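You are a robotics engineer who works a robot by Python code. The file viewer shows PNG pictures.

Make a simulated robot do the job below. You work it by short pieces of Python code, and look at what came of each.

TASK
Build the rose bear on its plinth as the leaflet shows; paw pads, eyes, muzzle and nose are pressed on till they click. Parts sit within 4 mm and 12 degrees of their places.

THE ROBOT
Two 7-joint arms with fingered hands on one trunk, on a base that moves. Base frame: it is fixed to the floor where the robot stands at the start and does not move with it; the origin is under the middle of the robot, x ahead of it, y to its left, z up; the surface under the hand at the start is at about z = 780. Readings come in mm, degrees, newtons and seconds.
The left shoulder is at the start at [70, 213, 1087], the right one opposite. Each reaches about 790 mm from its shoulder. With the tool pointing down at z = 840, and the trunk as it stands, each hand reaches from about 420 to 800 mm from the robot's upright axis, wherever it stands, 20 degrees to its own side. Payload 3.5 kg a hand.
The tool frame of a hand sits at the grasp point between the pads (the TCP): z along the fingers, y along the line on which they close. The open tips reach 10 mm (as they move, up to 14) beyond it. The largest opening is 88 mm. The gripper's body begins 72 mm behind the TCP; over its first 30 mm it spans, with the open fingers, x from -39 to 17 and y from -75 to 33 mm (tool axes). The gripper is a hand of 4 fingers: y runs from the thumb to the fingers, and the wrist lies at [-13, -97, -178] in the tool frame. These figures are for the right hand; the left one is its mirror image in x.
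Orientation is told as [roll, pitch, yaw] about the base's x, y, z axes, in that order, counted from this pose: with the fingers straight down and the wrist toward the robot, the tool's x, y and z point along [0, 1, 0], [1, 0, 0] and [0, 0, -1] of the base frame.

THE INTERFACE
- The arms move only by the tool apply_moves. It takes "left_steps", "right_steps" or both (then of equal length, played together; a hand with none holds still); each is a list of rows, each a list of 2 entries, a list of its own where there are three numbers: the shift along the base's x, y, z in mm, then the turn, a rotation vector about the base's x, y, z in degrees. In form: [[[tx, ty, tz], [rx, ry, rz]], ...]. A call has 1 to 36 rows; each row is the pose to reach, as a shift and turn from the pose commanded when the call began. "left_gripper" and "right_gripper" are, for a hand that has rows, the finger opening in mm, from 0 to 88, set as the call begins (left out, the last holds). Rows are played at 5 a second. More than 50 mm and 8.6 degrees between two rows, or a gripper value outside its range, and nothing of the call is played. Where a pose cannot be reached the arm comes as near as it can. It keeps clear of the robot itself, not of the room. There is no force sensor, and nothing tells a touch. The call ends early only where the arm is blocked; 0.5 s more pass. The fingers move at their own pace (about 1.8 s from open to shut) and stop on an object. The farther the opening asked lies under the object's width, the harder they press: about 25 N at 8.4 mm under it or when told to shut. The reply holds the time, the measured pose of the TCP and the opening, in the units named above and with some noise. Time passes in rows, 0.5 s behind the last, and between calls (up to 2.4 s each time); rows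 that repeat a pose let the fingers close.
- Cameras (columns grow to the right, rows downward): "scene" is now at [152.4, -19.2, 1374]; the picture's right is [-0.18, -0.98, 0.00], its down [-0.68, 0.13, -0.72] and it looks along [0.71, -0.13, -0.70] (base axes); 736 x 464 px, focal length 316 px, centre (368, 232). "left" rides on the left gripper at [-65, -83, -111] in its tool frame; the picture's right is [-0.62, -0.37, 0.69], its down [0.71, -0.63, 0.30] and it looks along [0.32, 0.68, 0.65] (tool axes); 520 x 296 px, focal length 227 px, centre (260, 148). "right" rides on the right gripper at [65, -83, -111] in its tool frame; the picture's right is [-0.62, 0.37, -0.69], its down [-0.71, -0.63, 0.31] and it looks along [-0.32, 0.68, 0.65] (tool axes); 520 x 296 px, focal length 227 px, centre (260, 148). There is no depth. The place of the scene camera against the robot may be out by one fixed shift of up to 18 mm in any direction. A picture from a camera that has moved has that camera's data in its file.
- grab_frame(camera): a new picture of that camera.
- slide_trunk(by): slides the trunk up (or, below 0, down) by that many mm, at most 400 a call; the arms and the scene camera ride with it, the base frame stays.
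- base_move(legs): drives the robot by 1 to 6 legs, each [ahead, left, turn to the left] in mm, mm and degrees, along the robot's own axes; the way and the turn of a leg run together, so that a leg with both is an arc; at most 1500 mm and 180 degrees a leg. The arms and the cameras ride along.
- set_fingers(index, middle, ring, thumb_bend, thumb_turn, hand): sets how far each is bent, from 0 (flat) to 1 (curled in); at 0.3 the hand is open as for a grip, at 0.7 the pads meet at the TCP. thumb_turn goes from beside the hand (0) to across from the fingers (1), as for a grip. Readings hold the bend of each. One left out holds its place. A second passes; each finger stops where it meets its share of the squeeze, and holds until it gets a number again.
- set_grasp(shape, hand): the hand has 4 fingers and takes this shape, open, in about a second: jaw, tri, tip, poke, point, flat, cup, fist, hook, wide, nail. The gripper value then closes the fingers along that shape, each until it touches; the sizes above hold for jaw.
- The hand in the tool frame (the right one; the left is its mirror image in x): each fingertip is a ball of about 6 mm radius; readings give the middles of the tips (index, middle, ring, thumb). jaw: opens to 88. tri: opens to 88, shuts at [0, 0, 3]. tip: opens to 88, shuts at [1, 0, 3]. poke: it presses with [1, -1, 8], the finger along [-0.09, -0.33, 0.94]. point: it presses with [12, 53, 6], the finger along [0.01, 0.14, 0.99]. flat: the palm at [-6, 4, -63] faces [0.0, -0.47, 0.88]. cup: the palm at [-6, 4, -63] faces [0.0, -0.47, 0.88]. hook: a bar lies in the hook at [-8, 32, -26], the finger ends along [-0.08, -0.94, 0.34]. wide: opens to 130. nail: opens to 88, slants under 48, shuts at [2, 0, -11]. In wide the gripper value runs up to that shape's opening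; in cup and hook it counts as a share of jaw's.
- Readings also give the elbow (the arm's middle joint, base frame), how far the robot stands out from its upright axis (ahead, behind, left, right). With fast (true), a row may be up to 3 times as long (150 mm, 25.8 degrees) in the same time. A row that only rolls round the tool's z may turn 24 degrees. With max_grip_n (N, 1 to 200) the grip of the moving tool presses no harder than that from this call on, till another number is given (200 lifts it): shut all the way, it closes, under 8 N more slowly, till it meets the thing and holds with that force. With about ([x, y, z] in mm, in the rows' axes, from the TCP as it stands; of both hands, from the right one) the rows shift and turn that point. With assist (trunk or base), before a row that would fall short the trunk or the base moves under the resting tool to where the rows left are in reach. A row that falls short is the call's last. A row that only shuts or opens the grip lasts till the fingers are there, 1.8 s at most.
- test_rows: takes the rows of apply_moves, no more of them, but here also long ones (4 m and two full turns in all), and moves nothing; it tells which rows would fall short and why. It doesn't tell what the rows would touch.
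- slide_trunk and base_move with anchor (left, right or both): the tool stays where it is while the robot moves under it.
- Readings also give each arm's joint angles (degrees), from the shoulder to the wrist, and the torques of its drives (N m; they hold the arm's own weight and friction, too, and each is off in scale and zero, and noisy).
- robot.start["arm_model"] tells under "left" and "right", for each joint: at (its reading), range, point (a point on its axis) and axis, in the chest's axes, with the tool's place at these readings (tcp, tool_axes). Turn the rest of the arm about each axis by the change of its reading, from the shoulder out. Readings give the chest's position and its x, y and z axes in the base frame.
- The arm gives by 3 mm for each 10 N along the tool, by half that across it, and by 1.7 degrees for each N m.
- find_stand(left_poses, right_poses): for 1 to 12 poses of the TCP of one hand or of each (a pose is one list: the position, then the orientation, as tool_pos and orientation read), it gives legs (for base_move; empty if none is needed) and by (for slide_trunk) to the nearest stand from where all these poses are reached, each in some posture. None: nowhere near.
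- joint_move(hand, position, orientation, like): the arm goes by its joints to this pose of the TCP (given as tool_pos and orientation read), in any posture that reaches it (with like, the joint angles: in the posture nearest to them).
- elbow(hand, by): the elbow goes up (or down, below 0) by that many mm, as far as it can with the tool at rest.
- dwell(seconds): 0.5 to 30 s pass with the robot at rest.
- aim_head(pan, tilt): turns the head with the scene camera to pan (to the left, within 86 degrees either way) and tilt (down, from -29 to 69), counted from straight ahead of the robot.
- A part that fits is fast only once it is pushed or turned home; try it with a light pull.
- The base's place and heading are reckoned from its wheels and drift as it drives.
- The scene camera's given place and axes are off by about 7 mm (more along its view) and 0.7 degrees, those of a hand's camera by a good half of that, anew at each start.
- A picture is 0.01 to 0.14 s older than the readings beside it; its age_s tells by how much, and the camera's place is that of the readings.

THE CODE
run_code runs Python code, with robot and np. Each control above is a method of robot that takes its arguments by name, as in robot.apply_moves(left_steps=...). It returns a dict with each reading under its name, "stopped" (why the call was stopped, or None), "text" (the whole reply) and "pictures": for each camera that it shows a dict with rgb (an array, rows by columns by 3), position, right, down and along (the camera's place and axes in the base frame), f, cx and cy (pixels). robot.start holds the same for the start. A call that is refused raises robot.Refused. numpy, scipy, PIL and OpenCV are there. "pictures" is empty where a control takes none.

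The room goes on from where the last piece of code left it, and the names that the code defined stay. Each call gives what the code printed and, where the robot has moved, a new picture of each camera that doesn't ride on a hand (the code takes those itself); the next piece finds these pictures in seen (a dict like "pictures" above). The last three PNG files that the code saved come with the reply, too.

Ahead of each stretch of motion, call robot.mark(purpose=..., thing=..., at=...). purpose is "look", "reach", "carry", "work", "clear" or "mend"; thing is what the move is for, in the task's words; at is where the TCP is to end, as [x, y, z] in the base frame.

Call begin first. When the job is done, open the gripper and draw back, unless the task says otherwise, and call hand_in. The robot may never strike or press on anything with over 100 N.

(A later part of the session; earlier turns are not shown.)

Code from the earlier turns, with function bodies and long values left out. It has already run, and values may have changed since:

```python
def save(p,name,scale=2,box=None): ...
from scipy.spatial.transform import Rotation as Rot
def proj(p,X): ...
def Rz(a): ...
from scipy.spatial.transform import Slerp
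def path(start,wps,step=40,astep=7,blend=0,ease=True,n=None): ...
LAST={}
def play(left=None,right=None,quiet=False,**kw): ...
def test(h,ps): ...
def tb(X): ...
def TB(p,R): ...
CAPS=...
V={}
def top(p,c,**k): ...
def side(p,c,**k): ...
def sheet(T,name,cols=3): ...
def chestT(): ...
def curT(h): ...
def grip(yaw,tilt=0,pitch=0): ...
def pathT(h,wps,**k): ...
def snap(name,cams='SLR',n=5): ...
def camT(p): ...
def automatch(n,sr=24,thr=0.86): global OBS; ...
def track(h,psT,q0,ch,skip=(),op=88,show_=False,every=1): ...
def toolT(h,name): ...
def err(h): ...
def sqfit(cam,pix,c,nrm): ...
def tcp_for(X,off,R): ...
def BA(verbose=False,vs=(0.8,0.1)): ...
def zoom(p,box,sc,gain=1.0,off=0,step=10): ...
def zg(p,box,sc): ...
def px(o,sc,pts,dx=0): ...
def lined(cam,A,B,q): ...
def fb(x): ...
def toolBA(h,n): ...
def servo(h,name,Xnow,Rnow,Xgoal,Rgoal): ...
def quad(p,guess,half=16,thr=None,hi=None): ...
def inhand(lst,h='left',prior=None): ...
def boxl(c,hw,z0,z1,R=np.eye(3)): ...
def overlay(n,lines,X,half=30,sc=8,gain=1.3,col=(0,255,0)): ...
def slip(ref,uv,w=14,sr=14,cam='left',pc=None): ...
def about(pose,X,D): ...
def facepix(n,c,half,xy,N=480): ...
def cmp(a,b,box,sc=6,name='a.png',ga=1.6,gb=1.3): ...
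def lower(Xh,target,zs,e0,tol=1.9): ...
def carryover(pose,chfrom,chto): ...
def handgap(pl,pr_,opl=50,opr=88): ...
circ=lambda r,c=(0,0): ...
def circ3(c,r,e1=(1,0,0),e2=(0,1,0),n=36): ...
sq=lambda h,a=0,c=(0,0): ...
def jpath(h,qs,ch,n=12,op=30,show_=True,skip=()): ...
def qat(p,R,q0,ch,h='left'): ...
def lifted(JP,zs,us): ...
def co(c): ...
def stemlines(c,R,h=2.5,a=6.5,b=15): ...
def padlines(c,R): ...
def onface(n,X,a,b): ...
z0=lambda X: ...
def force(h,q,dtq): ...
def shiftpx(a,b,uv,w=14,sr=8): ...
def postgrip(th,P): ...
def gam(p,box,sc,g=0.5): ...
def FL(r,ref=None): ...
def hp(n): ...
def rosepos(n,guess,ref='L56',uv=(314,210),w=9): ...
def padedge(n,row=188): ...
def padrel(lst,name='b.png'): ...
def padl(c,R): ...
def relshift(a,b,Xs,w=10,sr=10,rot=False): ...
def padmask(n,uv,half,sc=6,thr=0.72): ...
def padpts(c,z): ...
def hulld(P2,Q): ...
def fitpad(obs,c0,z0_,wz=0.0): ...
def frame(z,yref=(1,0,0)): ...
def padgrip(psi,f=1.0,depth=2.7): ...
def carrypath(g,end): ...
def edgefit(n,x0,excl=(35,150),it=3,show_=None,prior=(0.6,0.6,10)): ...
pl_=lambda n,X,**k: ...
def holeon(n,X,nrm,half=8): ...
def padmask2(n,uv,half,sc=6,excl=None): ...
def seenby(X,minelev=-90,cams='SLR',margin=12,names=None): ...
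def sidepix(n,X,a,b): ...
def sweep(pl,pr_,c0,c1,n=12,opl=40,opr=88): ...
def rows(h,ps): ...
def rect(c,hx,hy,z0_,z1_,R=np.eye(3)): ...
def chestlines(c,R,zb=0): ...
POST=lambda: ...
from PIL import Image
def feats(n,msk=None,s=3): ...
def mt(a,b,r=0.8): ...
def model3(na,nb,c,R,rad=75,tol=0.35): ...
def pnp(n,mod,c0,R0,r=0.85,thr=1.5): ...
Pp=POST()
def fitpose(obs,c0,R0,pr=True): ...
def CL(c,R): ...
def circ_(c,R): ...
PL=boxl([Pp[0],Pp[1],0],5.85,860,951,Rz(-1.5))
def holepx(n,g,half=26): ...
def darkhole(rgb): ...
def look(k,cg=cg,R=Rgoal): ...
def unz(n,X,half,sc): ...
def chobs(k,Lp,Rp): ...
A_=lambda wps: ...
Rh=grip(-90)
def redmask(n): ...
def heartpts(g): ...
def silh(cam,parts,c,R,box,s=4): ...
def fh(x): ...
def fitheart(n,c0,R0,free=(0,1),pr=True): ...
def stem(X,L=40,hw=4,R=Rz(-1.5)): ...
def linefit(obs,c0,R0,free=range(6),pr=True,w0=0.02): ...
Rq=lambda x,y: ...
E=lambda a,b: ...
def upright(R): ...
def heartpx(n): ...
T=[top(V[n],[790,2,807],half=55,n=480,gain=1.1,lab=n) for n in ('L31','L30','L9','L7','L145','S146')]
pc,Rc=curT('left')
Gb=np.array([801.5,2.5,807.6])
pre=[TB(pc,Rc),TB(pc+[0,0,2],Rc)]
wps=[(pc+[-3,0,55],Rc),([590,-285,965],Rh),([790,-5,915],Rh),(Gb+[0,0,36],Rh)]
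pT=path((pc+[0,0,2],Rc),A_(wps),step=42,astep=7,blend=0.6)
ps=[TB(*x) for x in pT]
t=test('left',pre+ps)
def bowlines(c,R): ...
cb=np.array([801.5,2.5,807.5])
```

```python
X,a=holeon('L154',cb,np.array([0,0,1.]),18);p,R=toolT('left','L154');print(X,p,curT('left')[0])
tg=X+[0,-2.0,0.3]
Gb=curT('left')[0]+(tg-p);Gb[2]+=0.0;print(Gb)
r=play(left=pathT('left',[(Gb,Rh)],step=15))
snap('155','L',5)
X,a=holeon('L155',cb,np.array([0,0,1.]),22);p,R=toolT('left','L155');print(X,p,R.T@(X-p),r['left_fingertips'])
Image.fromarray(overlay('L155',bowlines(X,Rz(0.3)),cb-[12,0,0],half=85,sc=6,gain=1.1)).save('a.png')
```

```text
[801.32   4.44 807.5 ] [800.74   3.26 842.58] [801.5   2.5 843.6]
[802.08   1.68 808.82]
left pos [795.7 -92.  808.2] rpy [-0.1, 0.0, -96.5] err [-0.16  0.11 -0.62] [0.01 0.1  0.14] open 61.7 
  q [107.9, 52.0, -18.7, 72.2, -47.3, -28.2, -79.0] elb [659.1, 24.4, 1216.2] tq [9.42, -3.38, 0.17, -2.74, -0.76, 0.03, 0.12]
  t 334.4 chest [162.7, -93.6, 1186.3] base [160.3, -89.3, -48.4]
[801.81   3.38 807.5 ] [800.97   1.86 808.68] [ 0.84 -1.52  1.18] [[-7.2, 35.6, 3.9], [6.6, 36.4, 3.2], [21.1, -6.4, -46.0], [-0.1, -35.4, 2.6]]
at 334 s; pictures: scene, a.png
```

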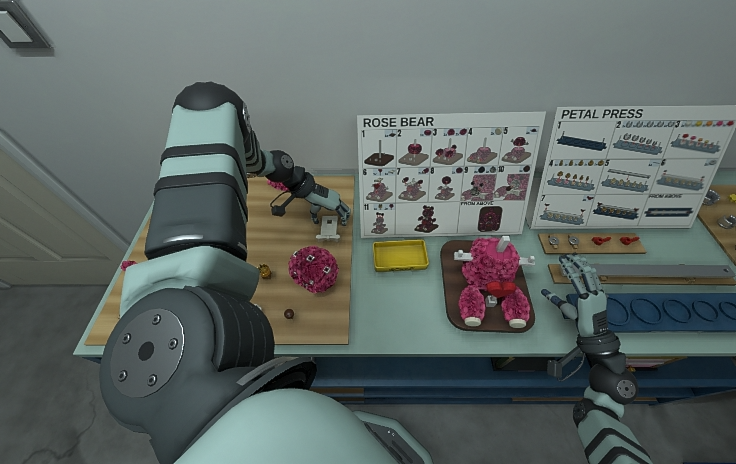

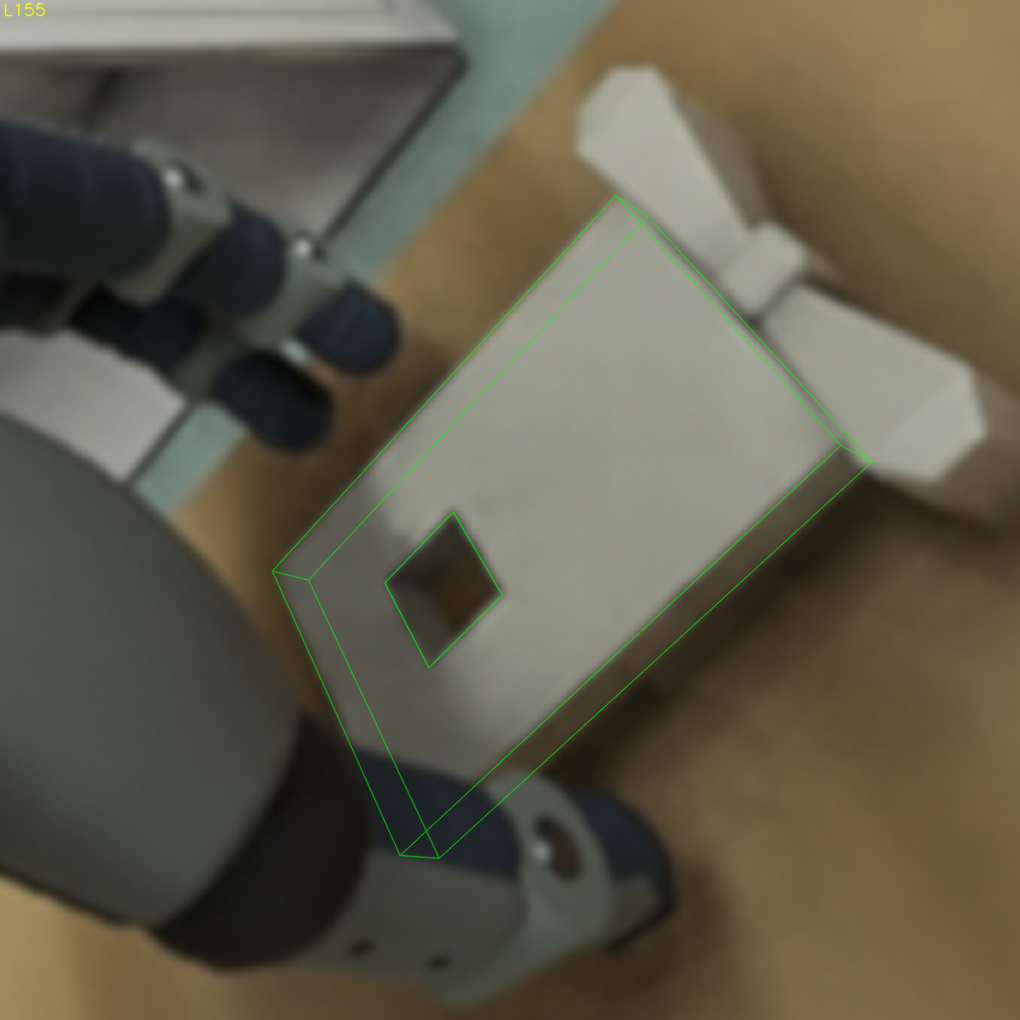

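```python
Gb=Gb+[0,0,-1.2]
r=play(left=[TB(Gb,Rh)],quiet=True,left_gripper=0,max_grip_n=10)
r=robot.dwell(seconds=0.5) if r['left_opening']>42 else r
LAST.update(r);print(r['left_opening'],r['left_fingertips'],r['time_s'])
snap('156','L',5)
X,a=holeon('L156',X,np.array([0,0,1.]),24);p,R=toolT('left','L156');print(X,p,R.T@(X-p))
print(sqfit(camT(V['L156']),quad(V['L156'],proj(camT(V['L156']),X),24),X,np.array([0,0,1.])))
Image.fromarray(overlay('L156',bowlines(X,Rz(0.3)),cb-[12,0,0],half=85,sc=6,gain=1.1)).save('a.png')
```

```text
36.5 [[-7.1, 21.0, 4.0], [7.2, 22.0, 3.2], [21.1, -6.4, -46.0], [0.1, -29.1, 3.1]] 335.8
[802.18   4.68 807.5 ] [801.     0.89 806.79] [ 1.18 -3.79 -0.71]
(array([802.32,   4.49, 807.5 ]), np.float64(11.634625165547176), np.float64(-0.681597463041735))
at 336 s; pictures: scene, a.png
```

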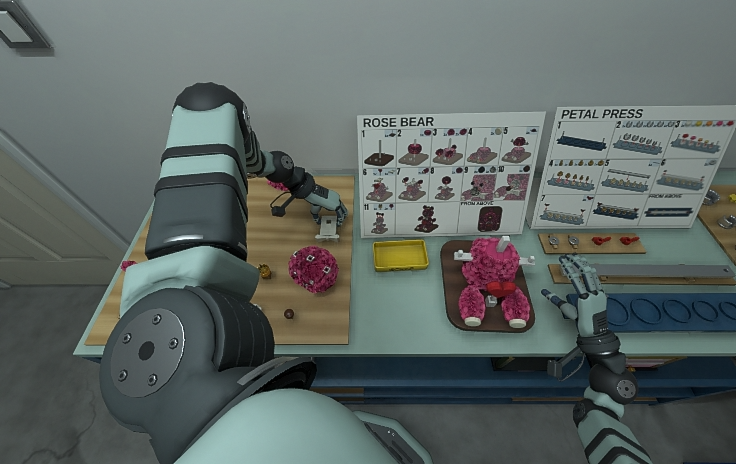

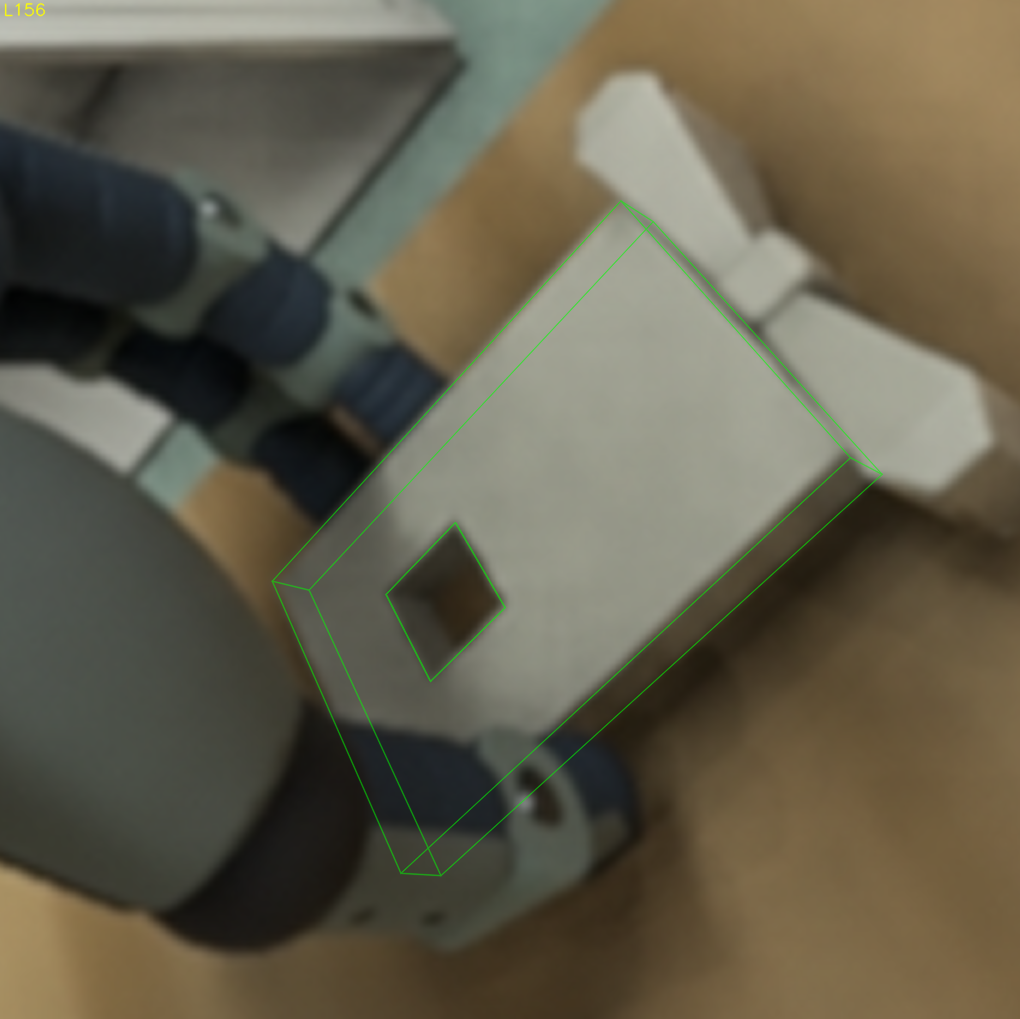

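```python
hT=R.T@(X-p);hpx=quad(V['L156'],proj(camT(V['L156']),X),24).mean(0)
Rq_=grip(-90.8)
pg=np.array([Pp[0],Pp[1],951+12+6.5])-Rq_@hT;print(pg)
robot.mark(purpose='carry',thing='bow collar',at=tb(pg).round().tolist())
wps=[(Gb+[0,0,45],Rh),([760,-80,945],Rh),([662,-260,982],Rq_),(pg+[0,0,8],Rq_),(pg,Rq_)]
pT=path(curT('left'),A_(wps),step=40,astep=7,blend=0.7);ps=[TB(*x) for x in pT]
t=test('left',ps);print(t[:30],len(ps));assert t.startswith('every')
r=play(left=[TB(Gb+[0,0,6],Rh)]+ps[:2],quiet=True)
snap('157','L',2);d=quad(V['L157'],hpx,26).mean(0)-hpx;print(d,r['left_opening'],r['left_fingertips'])
if np.linalg.norm(d)<4 and r['left_opening']>33:
    r=play(left=ps[2:])
    snap('158','SLR',5);print(quad(V['L158'],hpx,26).mean(0)-hpx)
    Xg=np.array([Pp[0],Pp[1],969.5])
    automatch('R158');automatch('S158');BA()
    Image.fromarray(overlay('L158',bowlines(Xg,Rz(-1.5))+PL,Xg-[12,0,0],half=85,sc=6,gain=1.1)).save('a.png')
    Image.fromarray(overlay('R158',bowlines(Xg,Rz(-1.5))+rect(Xg,6.2,6.2,-6.5,-6.5,Rz(-1.5))+PL,Xg-[12,0,0],half=50,sc=10,gain=1.3)).save('b.png')
else: save(V['L157'],'a.png',3)
```

```text
[ 649.88 -375.64  968.79]
every row is in reach
left fin 15
[-7.72  5.12] 31.8 [[-6.5, 20.7, 4.3], [7.4, 20.6, 3.0], [20.4, -6.2, -53.9], [-1.2, -26.5, 2.9]]
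at 337 s; pictures: scene, a.png
```

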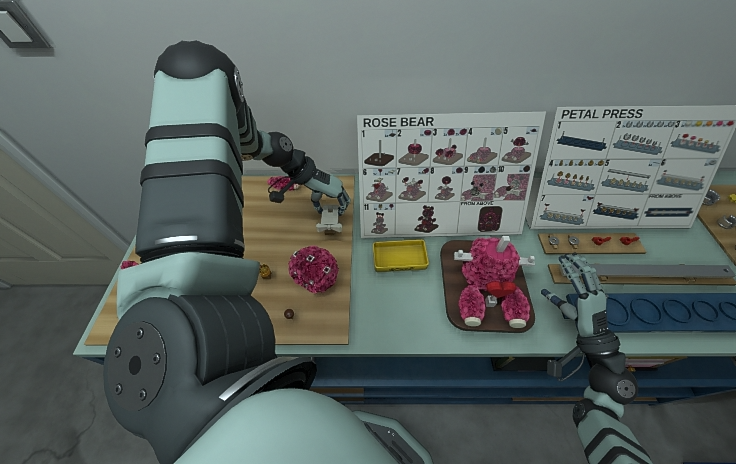

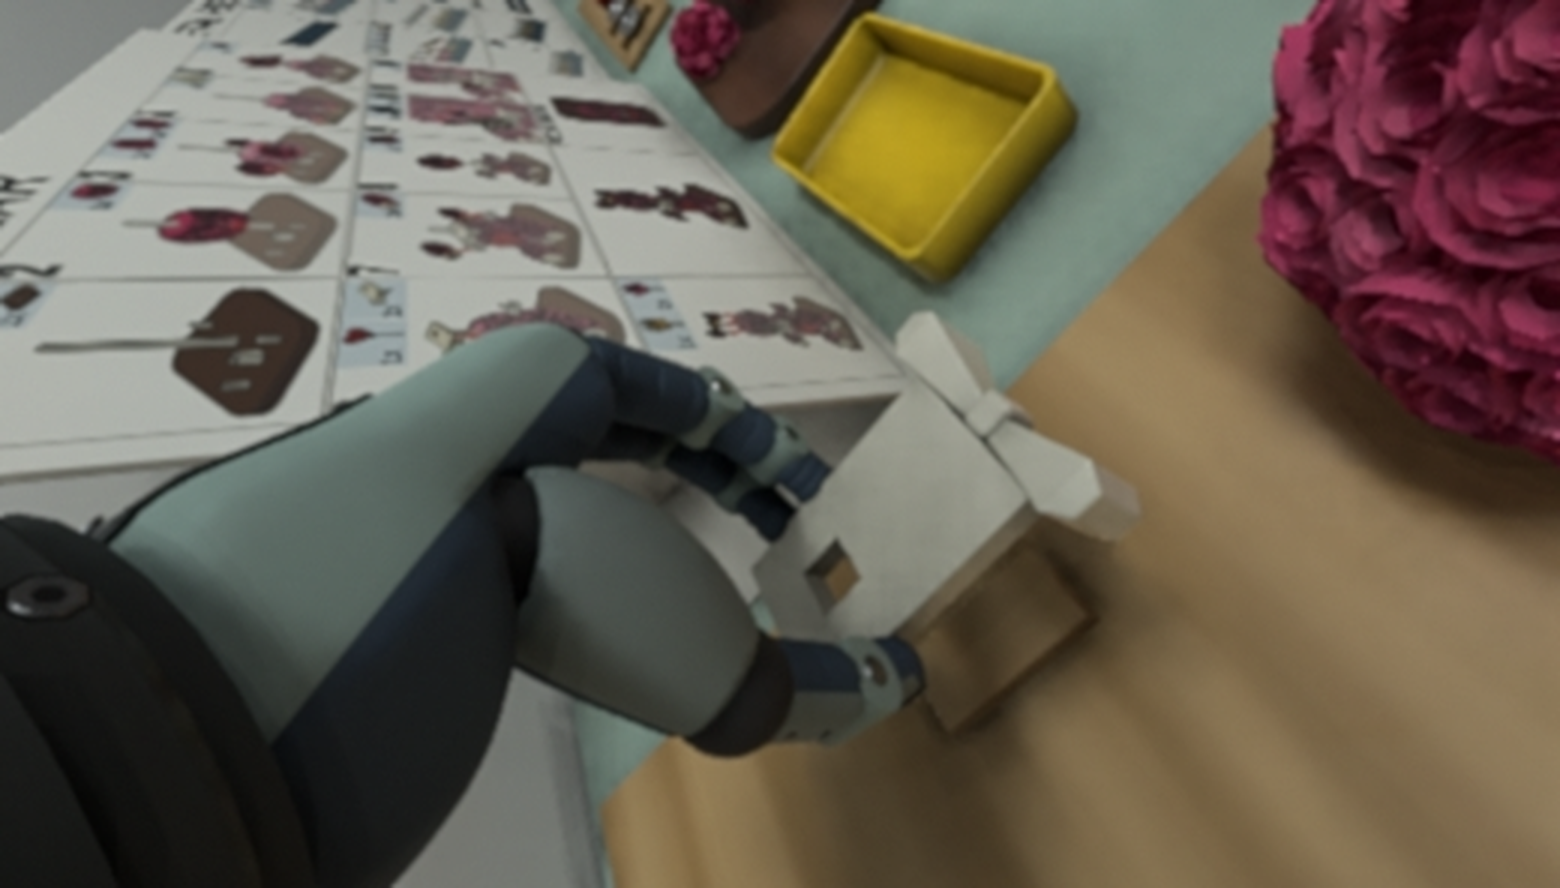

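```python
for uv in ((329,136),(362,162),(305,112),(278,191)): print(uv,shiftpx('L156','L157',uv,7,8))
sheet([zoom(V[n],(235,95,395,235),5,1.2) for n in ('L156','L157')],'a.png',2);print(hpx)
```

```text
(329, 136) (array([-0.67, -1.43], dtype=float32), 0.86)
(362, 162) (array([-1.49, -1.69], dtype=float32), 0.95)
(305, 112) (array([-0.46, -1.49], dtype=float32), 0.93)
(278, 191) (array([ 0.34, -1.17], dtype=float32), 0.66)
[276.68 192.97]
at 337 s; pictures: a.png
```

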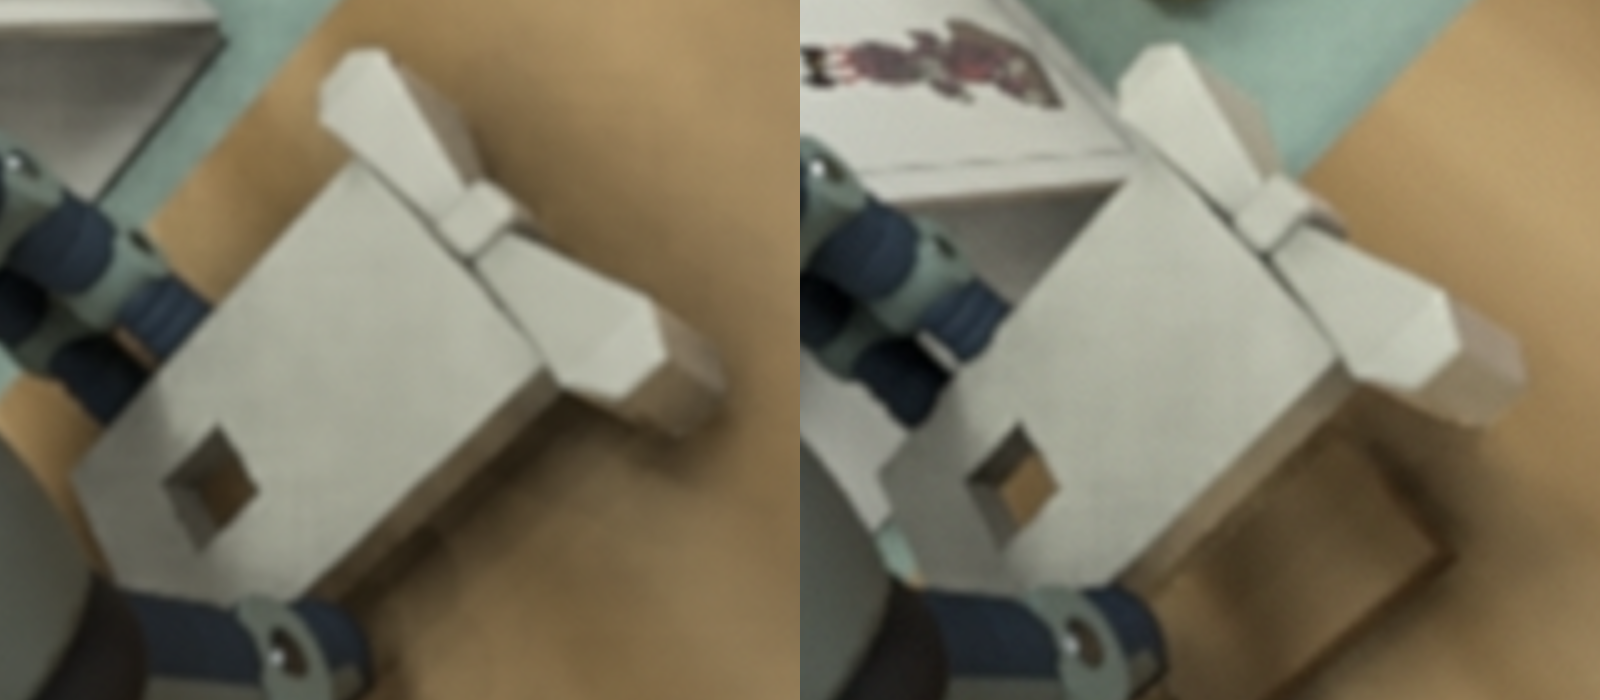

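```python
r=play(left=ps[2:]);print(r['left_fingertips'])
snap('158','SLR',5)
for uv in ((329,136),(362,162),(305,112),(278,191)): print(uv,shiftpx('L156','L158',uv,7,8))
Xg=np.array([Pp[0],Pp[1],969.5])
automatch('R158');automatch('S158');BA()
Image.fromarray(overlay('L158',bowlines(Xg,Rz(-1.5))+PL,Xg-[12,0,0],half=85,sc=6,gain=1.1)).save('a.png')
Image.fromarray(overlay('R158',bowlines(Xg,Rz(-1.5))+rect(Xg,6.2,6.2,-6.5,-6.5,Rz(-1.5))+PL,Xg-[12,0,0],half=50,sc=10,gain=1.3)).save('b.png')
```

```text
left pos [ 599.4 -448.9  967.6] rpy [-0.1, -0.2, -97.3] err [-1.68  0.41 -1.19] [-0.19  0.12  0.14] open 32.3 
  q [131.5, -1.0, -0.5, 95.3, -28.3, -8.1, -37.1] elb [519.4, -188.1, 1364.2] tq [13.5, 1.4, -0.08, -4.17, -0.61, 0.29, 0.06]
  t 340.8 chest [161.3, -95.8, 1187.4] base [160.3, -89.3, -48.4]
[[-6.5, 20.7, 4.3], [7.4, 20.6, 3.0], [21.5, -3.5, -54.9], [0.3, -27.9, 2.6]]
(329, 136) (array([-0.06,  0.2 ], dtype=float32), 0.95)
(362, 162) (array([-0.2, -0.4], dtype=float32), 0.78)
(305, 112) (array([-0.09, -0.14], dtype=float32), 0.96)
(278, 191) (None, 0)
R158 66 62 shift px [-0.67 -0.7 ]
S158 107 104 shift px [ 0.33 -0.02]
at 341 s; pictures: scene, a.png, b.png
```

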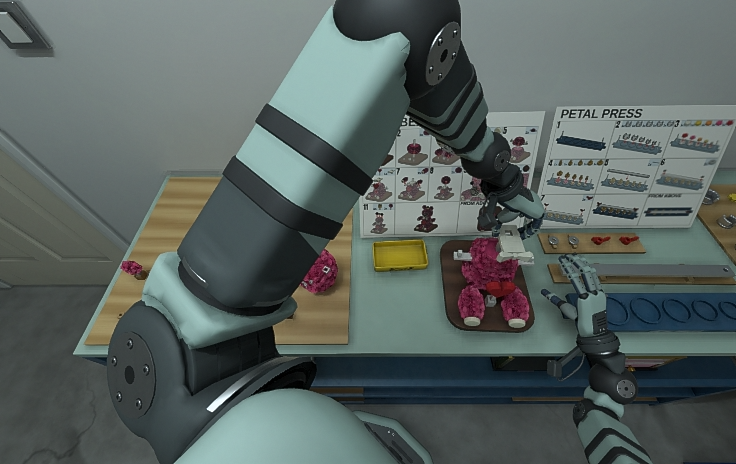

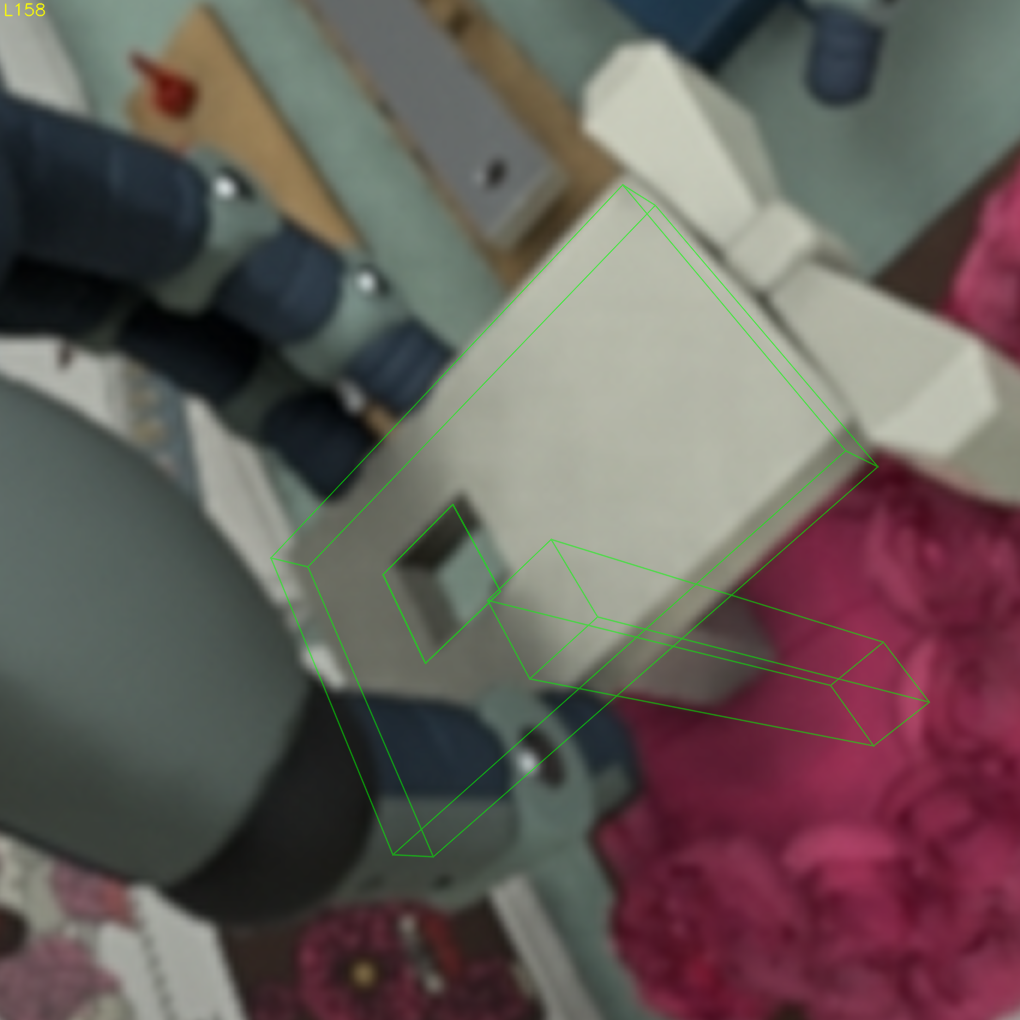

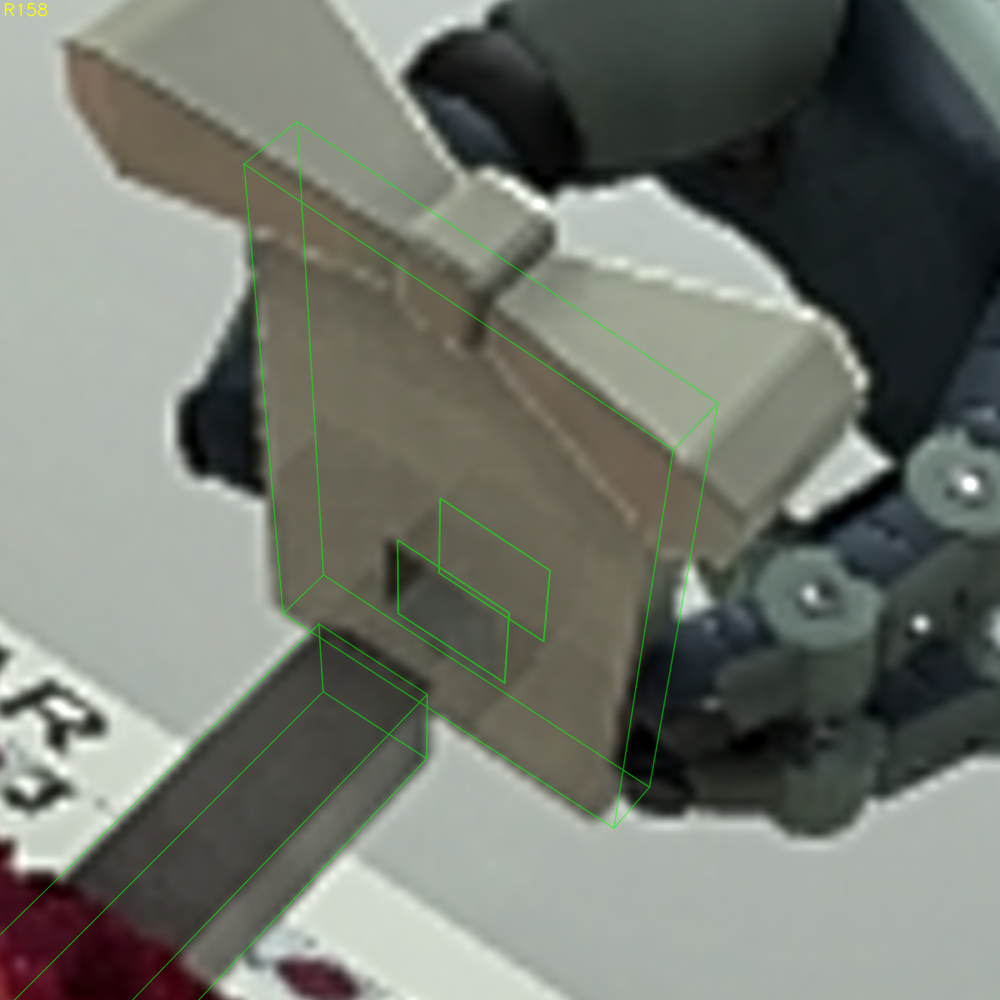

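```python
Lz=unz('L158',Xg-[12,0,0],85,6);Rq=unz('R158',Xg-[12,0,0],50,10);a=6.1
obs=[('L158',(-a,-a,0),Lz(461,496)),('L158',(-a,a,0),Lz(508,585)),('L158',(a,a,0),Lz(432,655)),('L158',(a,-a,0),Lz(391,568)),('L158',(-43.8,-20.3,0),Lz(629,176)),('L158',(-43.8,20.3,0),Lz(852,420)),
('R158',(-a,a,-6.5),Rq(387,540)),('R158',(a,-a,-6.5),Rq(495,680)),('R158',(a,a,-6.5),Rq(388,608)),('R158',(20.2,20.3,-6.5),Rq(277,607)),('R158',(20.2,-20.3,-6.5),Rq(603,825))]
cc,RR=fitpose(obs,Xg,Rz(-1.5))
pg,Rgl=servo('left','L158',cc,RR,[Pp[0],Pp[1],cc[2]],Rz(-1.5));print(pg-curT('left')[0])
```

```text
c [ 649.9 -372.1  968.9] zyx [ 0.5 -0.6  1.5] zaxis [-0.6 -1.5] 
 res [[0.1, 0.4], [0.2, -0.8], [0.7, -0.1], [0.4, 0.4], [-0.5, 0.3], [-0.0, 0.7], [1.1, -0.2], [0.4, 0.1], [0.7, -0.0], [0.1, -0.7], [0.1, 0.4]]
[1.06 0.28 0.12]
at 341 s; pictures: none, as the robot has not moved
```

```python
Rgl=Slerp([0,1],Rot.from_matrix([curT('left')[1],Rgl]))(0.7).as_matrix()
tq0=np.array(LAST['left_joint torques'])
robot.mark(purpose='carry',thing='bow collar',at=tb(pg-[0,0,50]).round().tolist())
r=play(left=[TB(pg+[0,0,-d],Rgl) for d in (3,7,10,13,16,20)],quiet=True);FL(r,tq0);print(r['left_fingertips'])
snap('159','LR',3);err('left')
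for uv in ((329,136),(362,162),(305,112)): print(uv,shiftpx('L156','L159',uv,7,8))
Xg=np.array([Pp[0],Pp[1],cc[2]-20])
sheet([zoom(V['L159'],(235,95,395,255),5,1.2),overlay('R159',bowlines(Xg,Rz(-1.5))+PL,Xg-[12,0,0],half=50,sc=8,gain=1.3)],'a.png',2)
```

```text
F [-1.2  0.7  0.5]
[[-6.5, 20.7, 4.3], [7.4, 20.6, 3.0], [21.5, -3.5, -54.9], [0.3, -27.9, 2.6]]
left at [ 648.29 -375.83  949.96] err [-2.74 -0.3   1.04] [-0.1  -0.16  0.25]
(329, 136) (array([-0.04,  0.26], dtype=float32), 0.94)
(362, 162) (array([-0.21, -0.63], dtype=float32), 0.68)
(305, 112) (array([-0.13, -0.22], dtype=float32), 0.95)
at 342 s; pictures: scene, a.png
```

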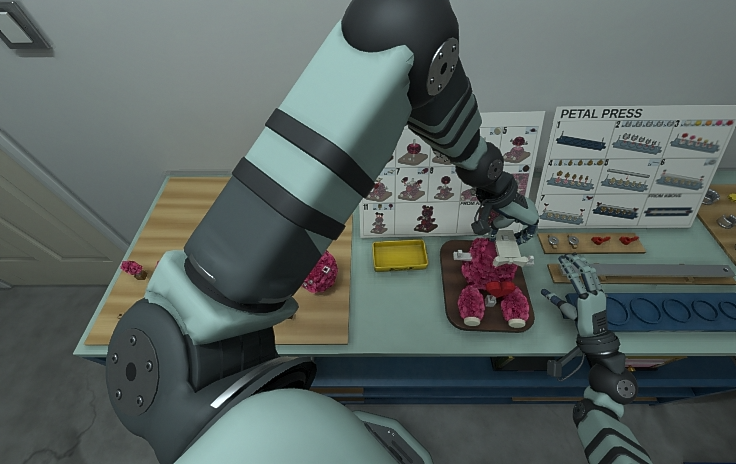

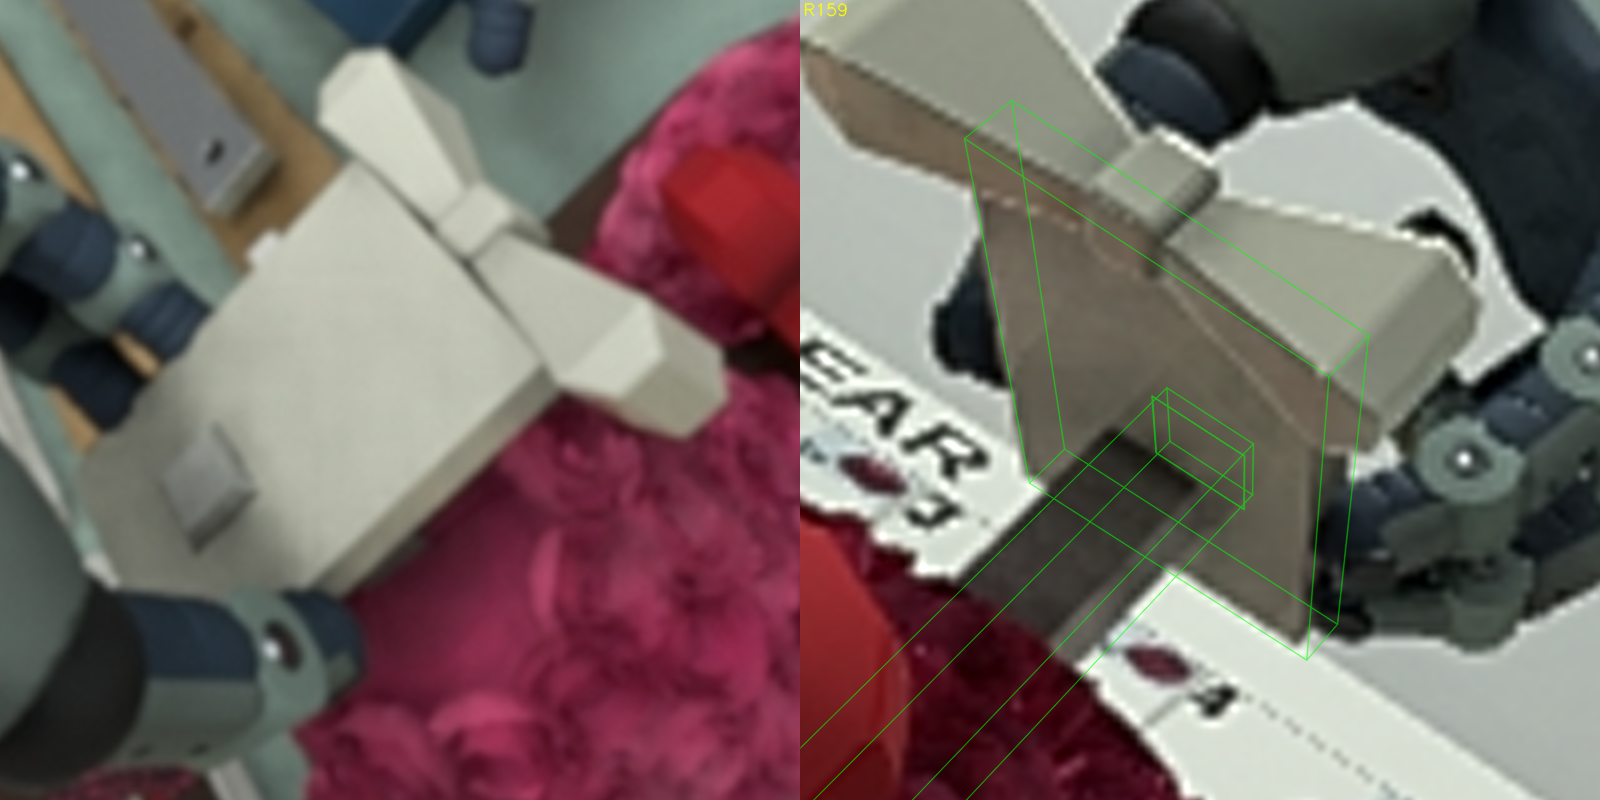

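```python
pc,Rc=curT('left')
r=play(left=[TB(pc+[0,0,-d],Rc) for d in (6,14,22,27,30)],quiet=True);FL(r,tq0);print(r['left_fingertips'])
snap('160','SLR',4);err('left')
for uv in ((329,136),(362,162),(305,112)): print(uv,shiftpx('L156','L160',uv,7,8))
Xg=np.array([Pp[0],Pp[1],918.])
sheet([zoom(V['L160'],(235,95,395,255),5,1.2),overlay('R160',bowlines(Xg,Rz(-1.5))+PL,Xg-[22,0,0],half=50,sc=8,gain=1.5)],'a.png',2)
print(seenby([597,294,805])[:12]);print(seenby([947,146,804])[:12])
```

```text
F [-1.6  2.2  2.3]
[[-6.5, 20.7, 4.3], [7.4, 20.6, 3.0], [21.5, -3.5, -54.9], [0.3, -27.9, 2.6]]
left at [ 650.06 -374.64  918.58] err [-0.96  0.89 -0.34] [ 0.02 -0.08  0.27]
(329, 136) (array([-0.01,  0.39], dtype=float32), 0.9)
(362, 162) (array([ 0.17, -0.77], dtype=float32), 0.6)
(305, 112) (array([-0.16, -0.02], dtype=float32), 0.93)
[('L18', 147, 54, -124), ('L19', 147, 54, -124), ('L39', 178, 41, -5), ('L40', 178, 41, -5), ('L148', 187, 76, -74), ('L147', 188, 76, -75), ('L41', 210, 50, -5), ('L88', 224, 45, -31), ('L86', 225, 46, -31), ('L87', 225, 46, -31), ('L83', 227, 46, -32), ('L38', 231, 52, -5)]
[('L8', 269, 34, -12), ('L9', 269, 33, -12), ('L10', 285, 38, -12), ('L7', 337, 48, -15), ('L18', 391, 17, -35), ('L19', 391, 18, -35), ('L17', 426, 31, -35), ('L147', 447, 24, -27), ('L148', 448, 24, -27), ('L149', 469, 29, -27), ('L146', 472, 29, -27), ('L145', 624, 22, 49)]
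at 344 s; pictures: scene, a.png
```

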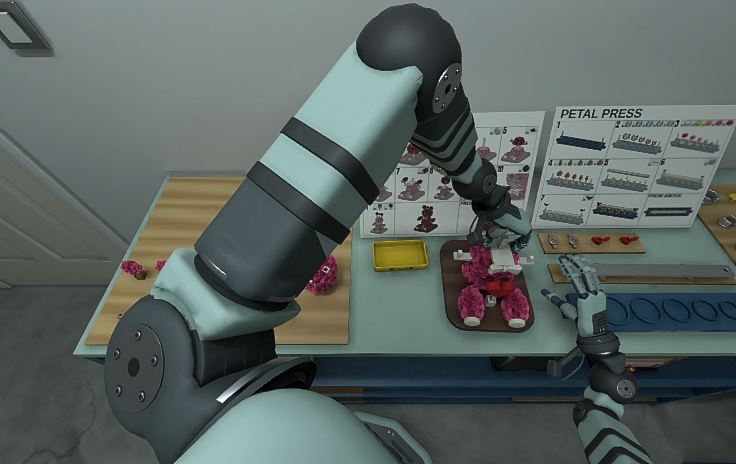

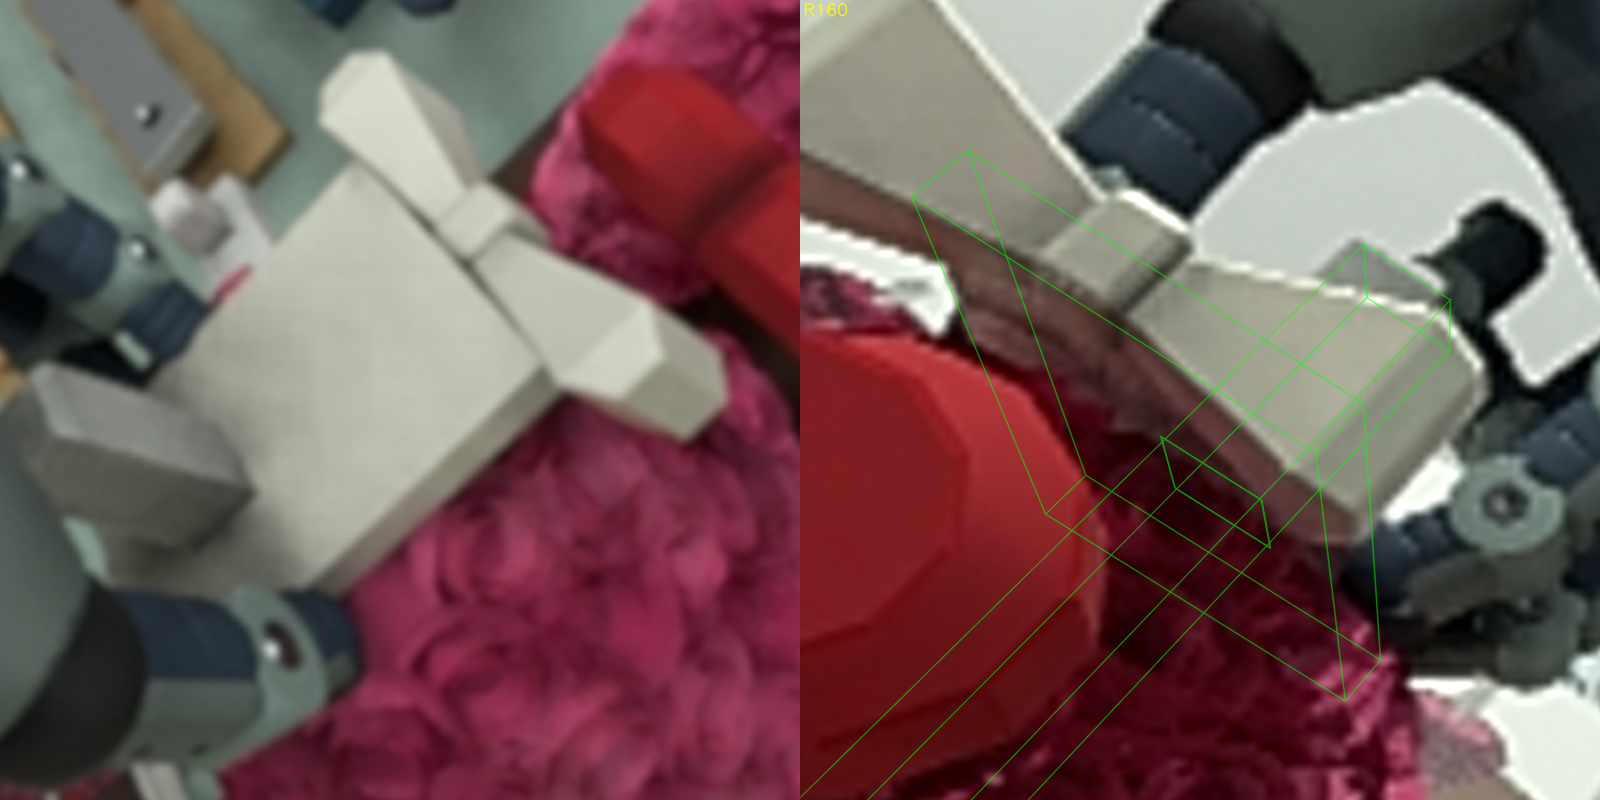

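```python
T=[side(V[n],[597,294,805],half=60,n=480,gain=1.4,lab=n) for n in ('L18','L39','L88')]+[top(V[n],[597,294,808],half=60,n=480,gain=1.4,lab=n) for n in ('L147','L146','L41')]
sheet(T,'a.png',3)
T=[side(V[n],[947,146,805],half=60,n=480,gain=1.4,lab=n) for n in ('L8','L7','L147')]+[top(V[n],[947,146,808],half=60,n=480,gain=1.4,lab=n) for n in ('L8','L7','S132')]
sheet(T,'b.png',3)
sheet([zoom(V['R141'],(40,115,120,165),10,1.5),zoom(V['L144'],(85,85,175,141.25),800/90,1.3)],'c.png',1)
```

```text
at 344 s; pictures: a.png, b.png, c.png
```

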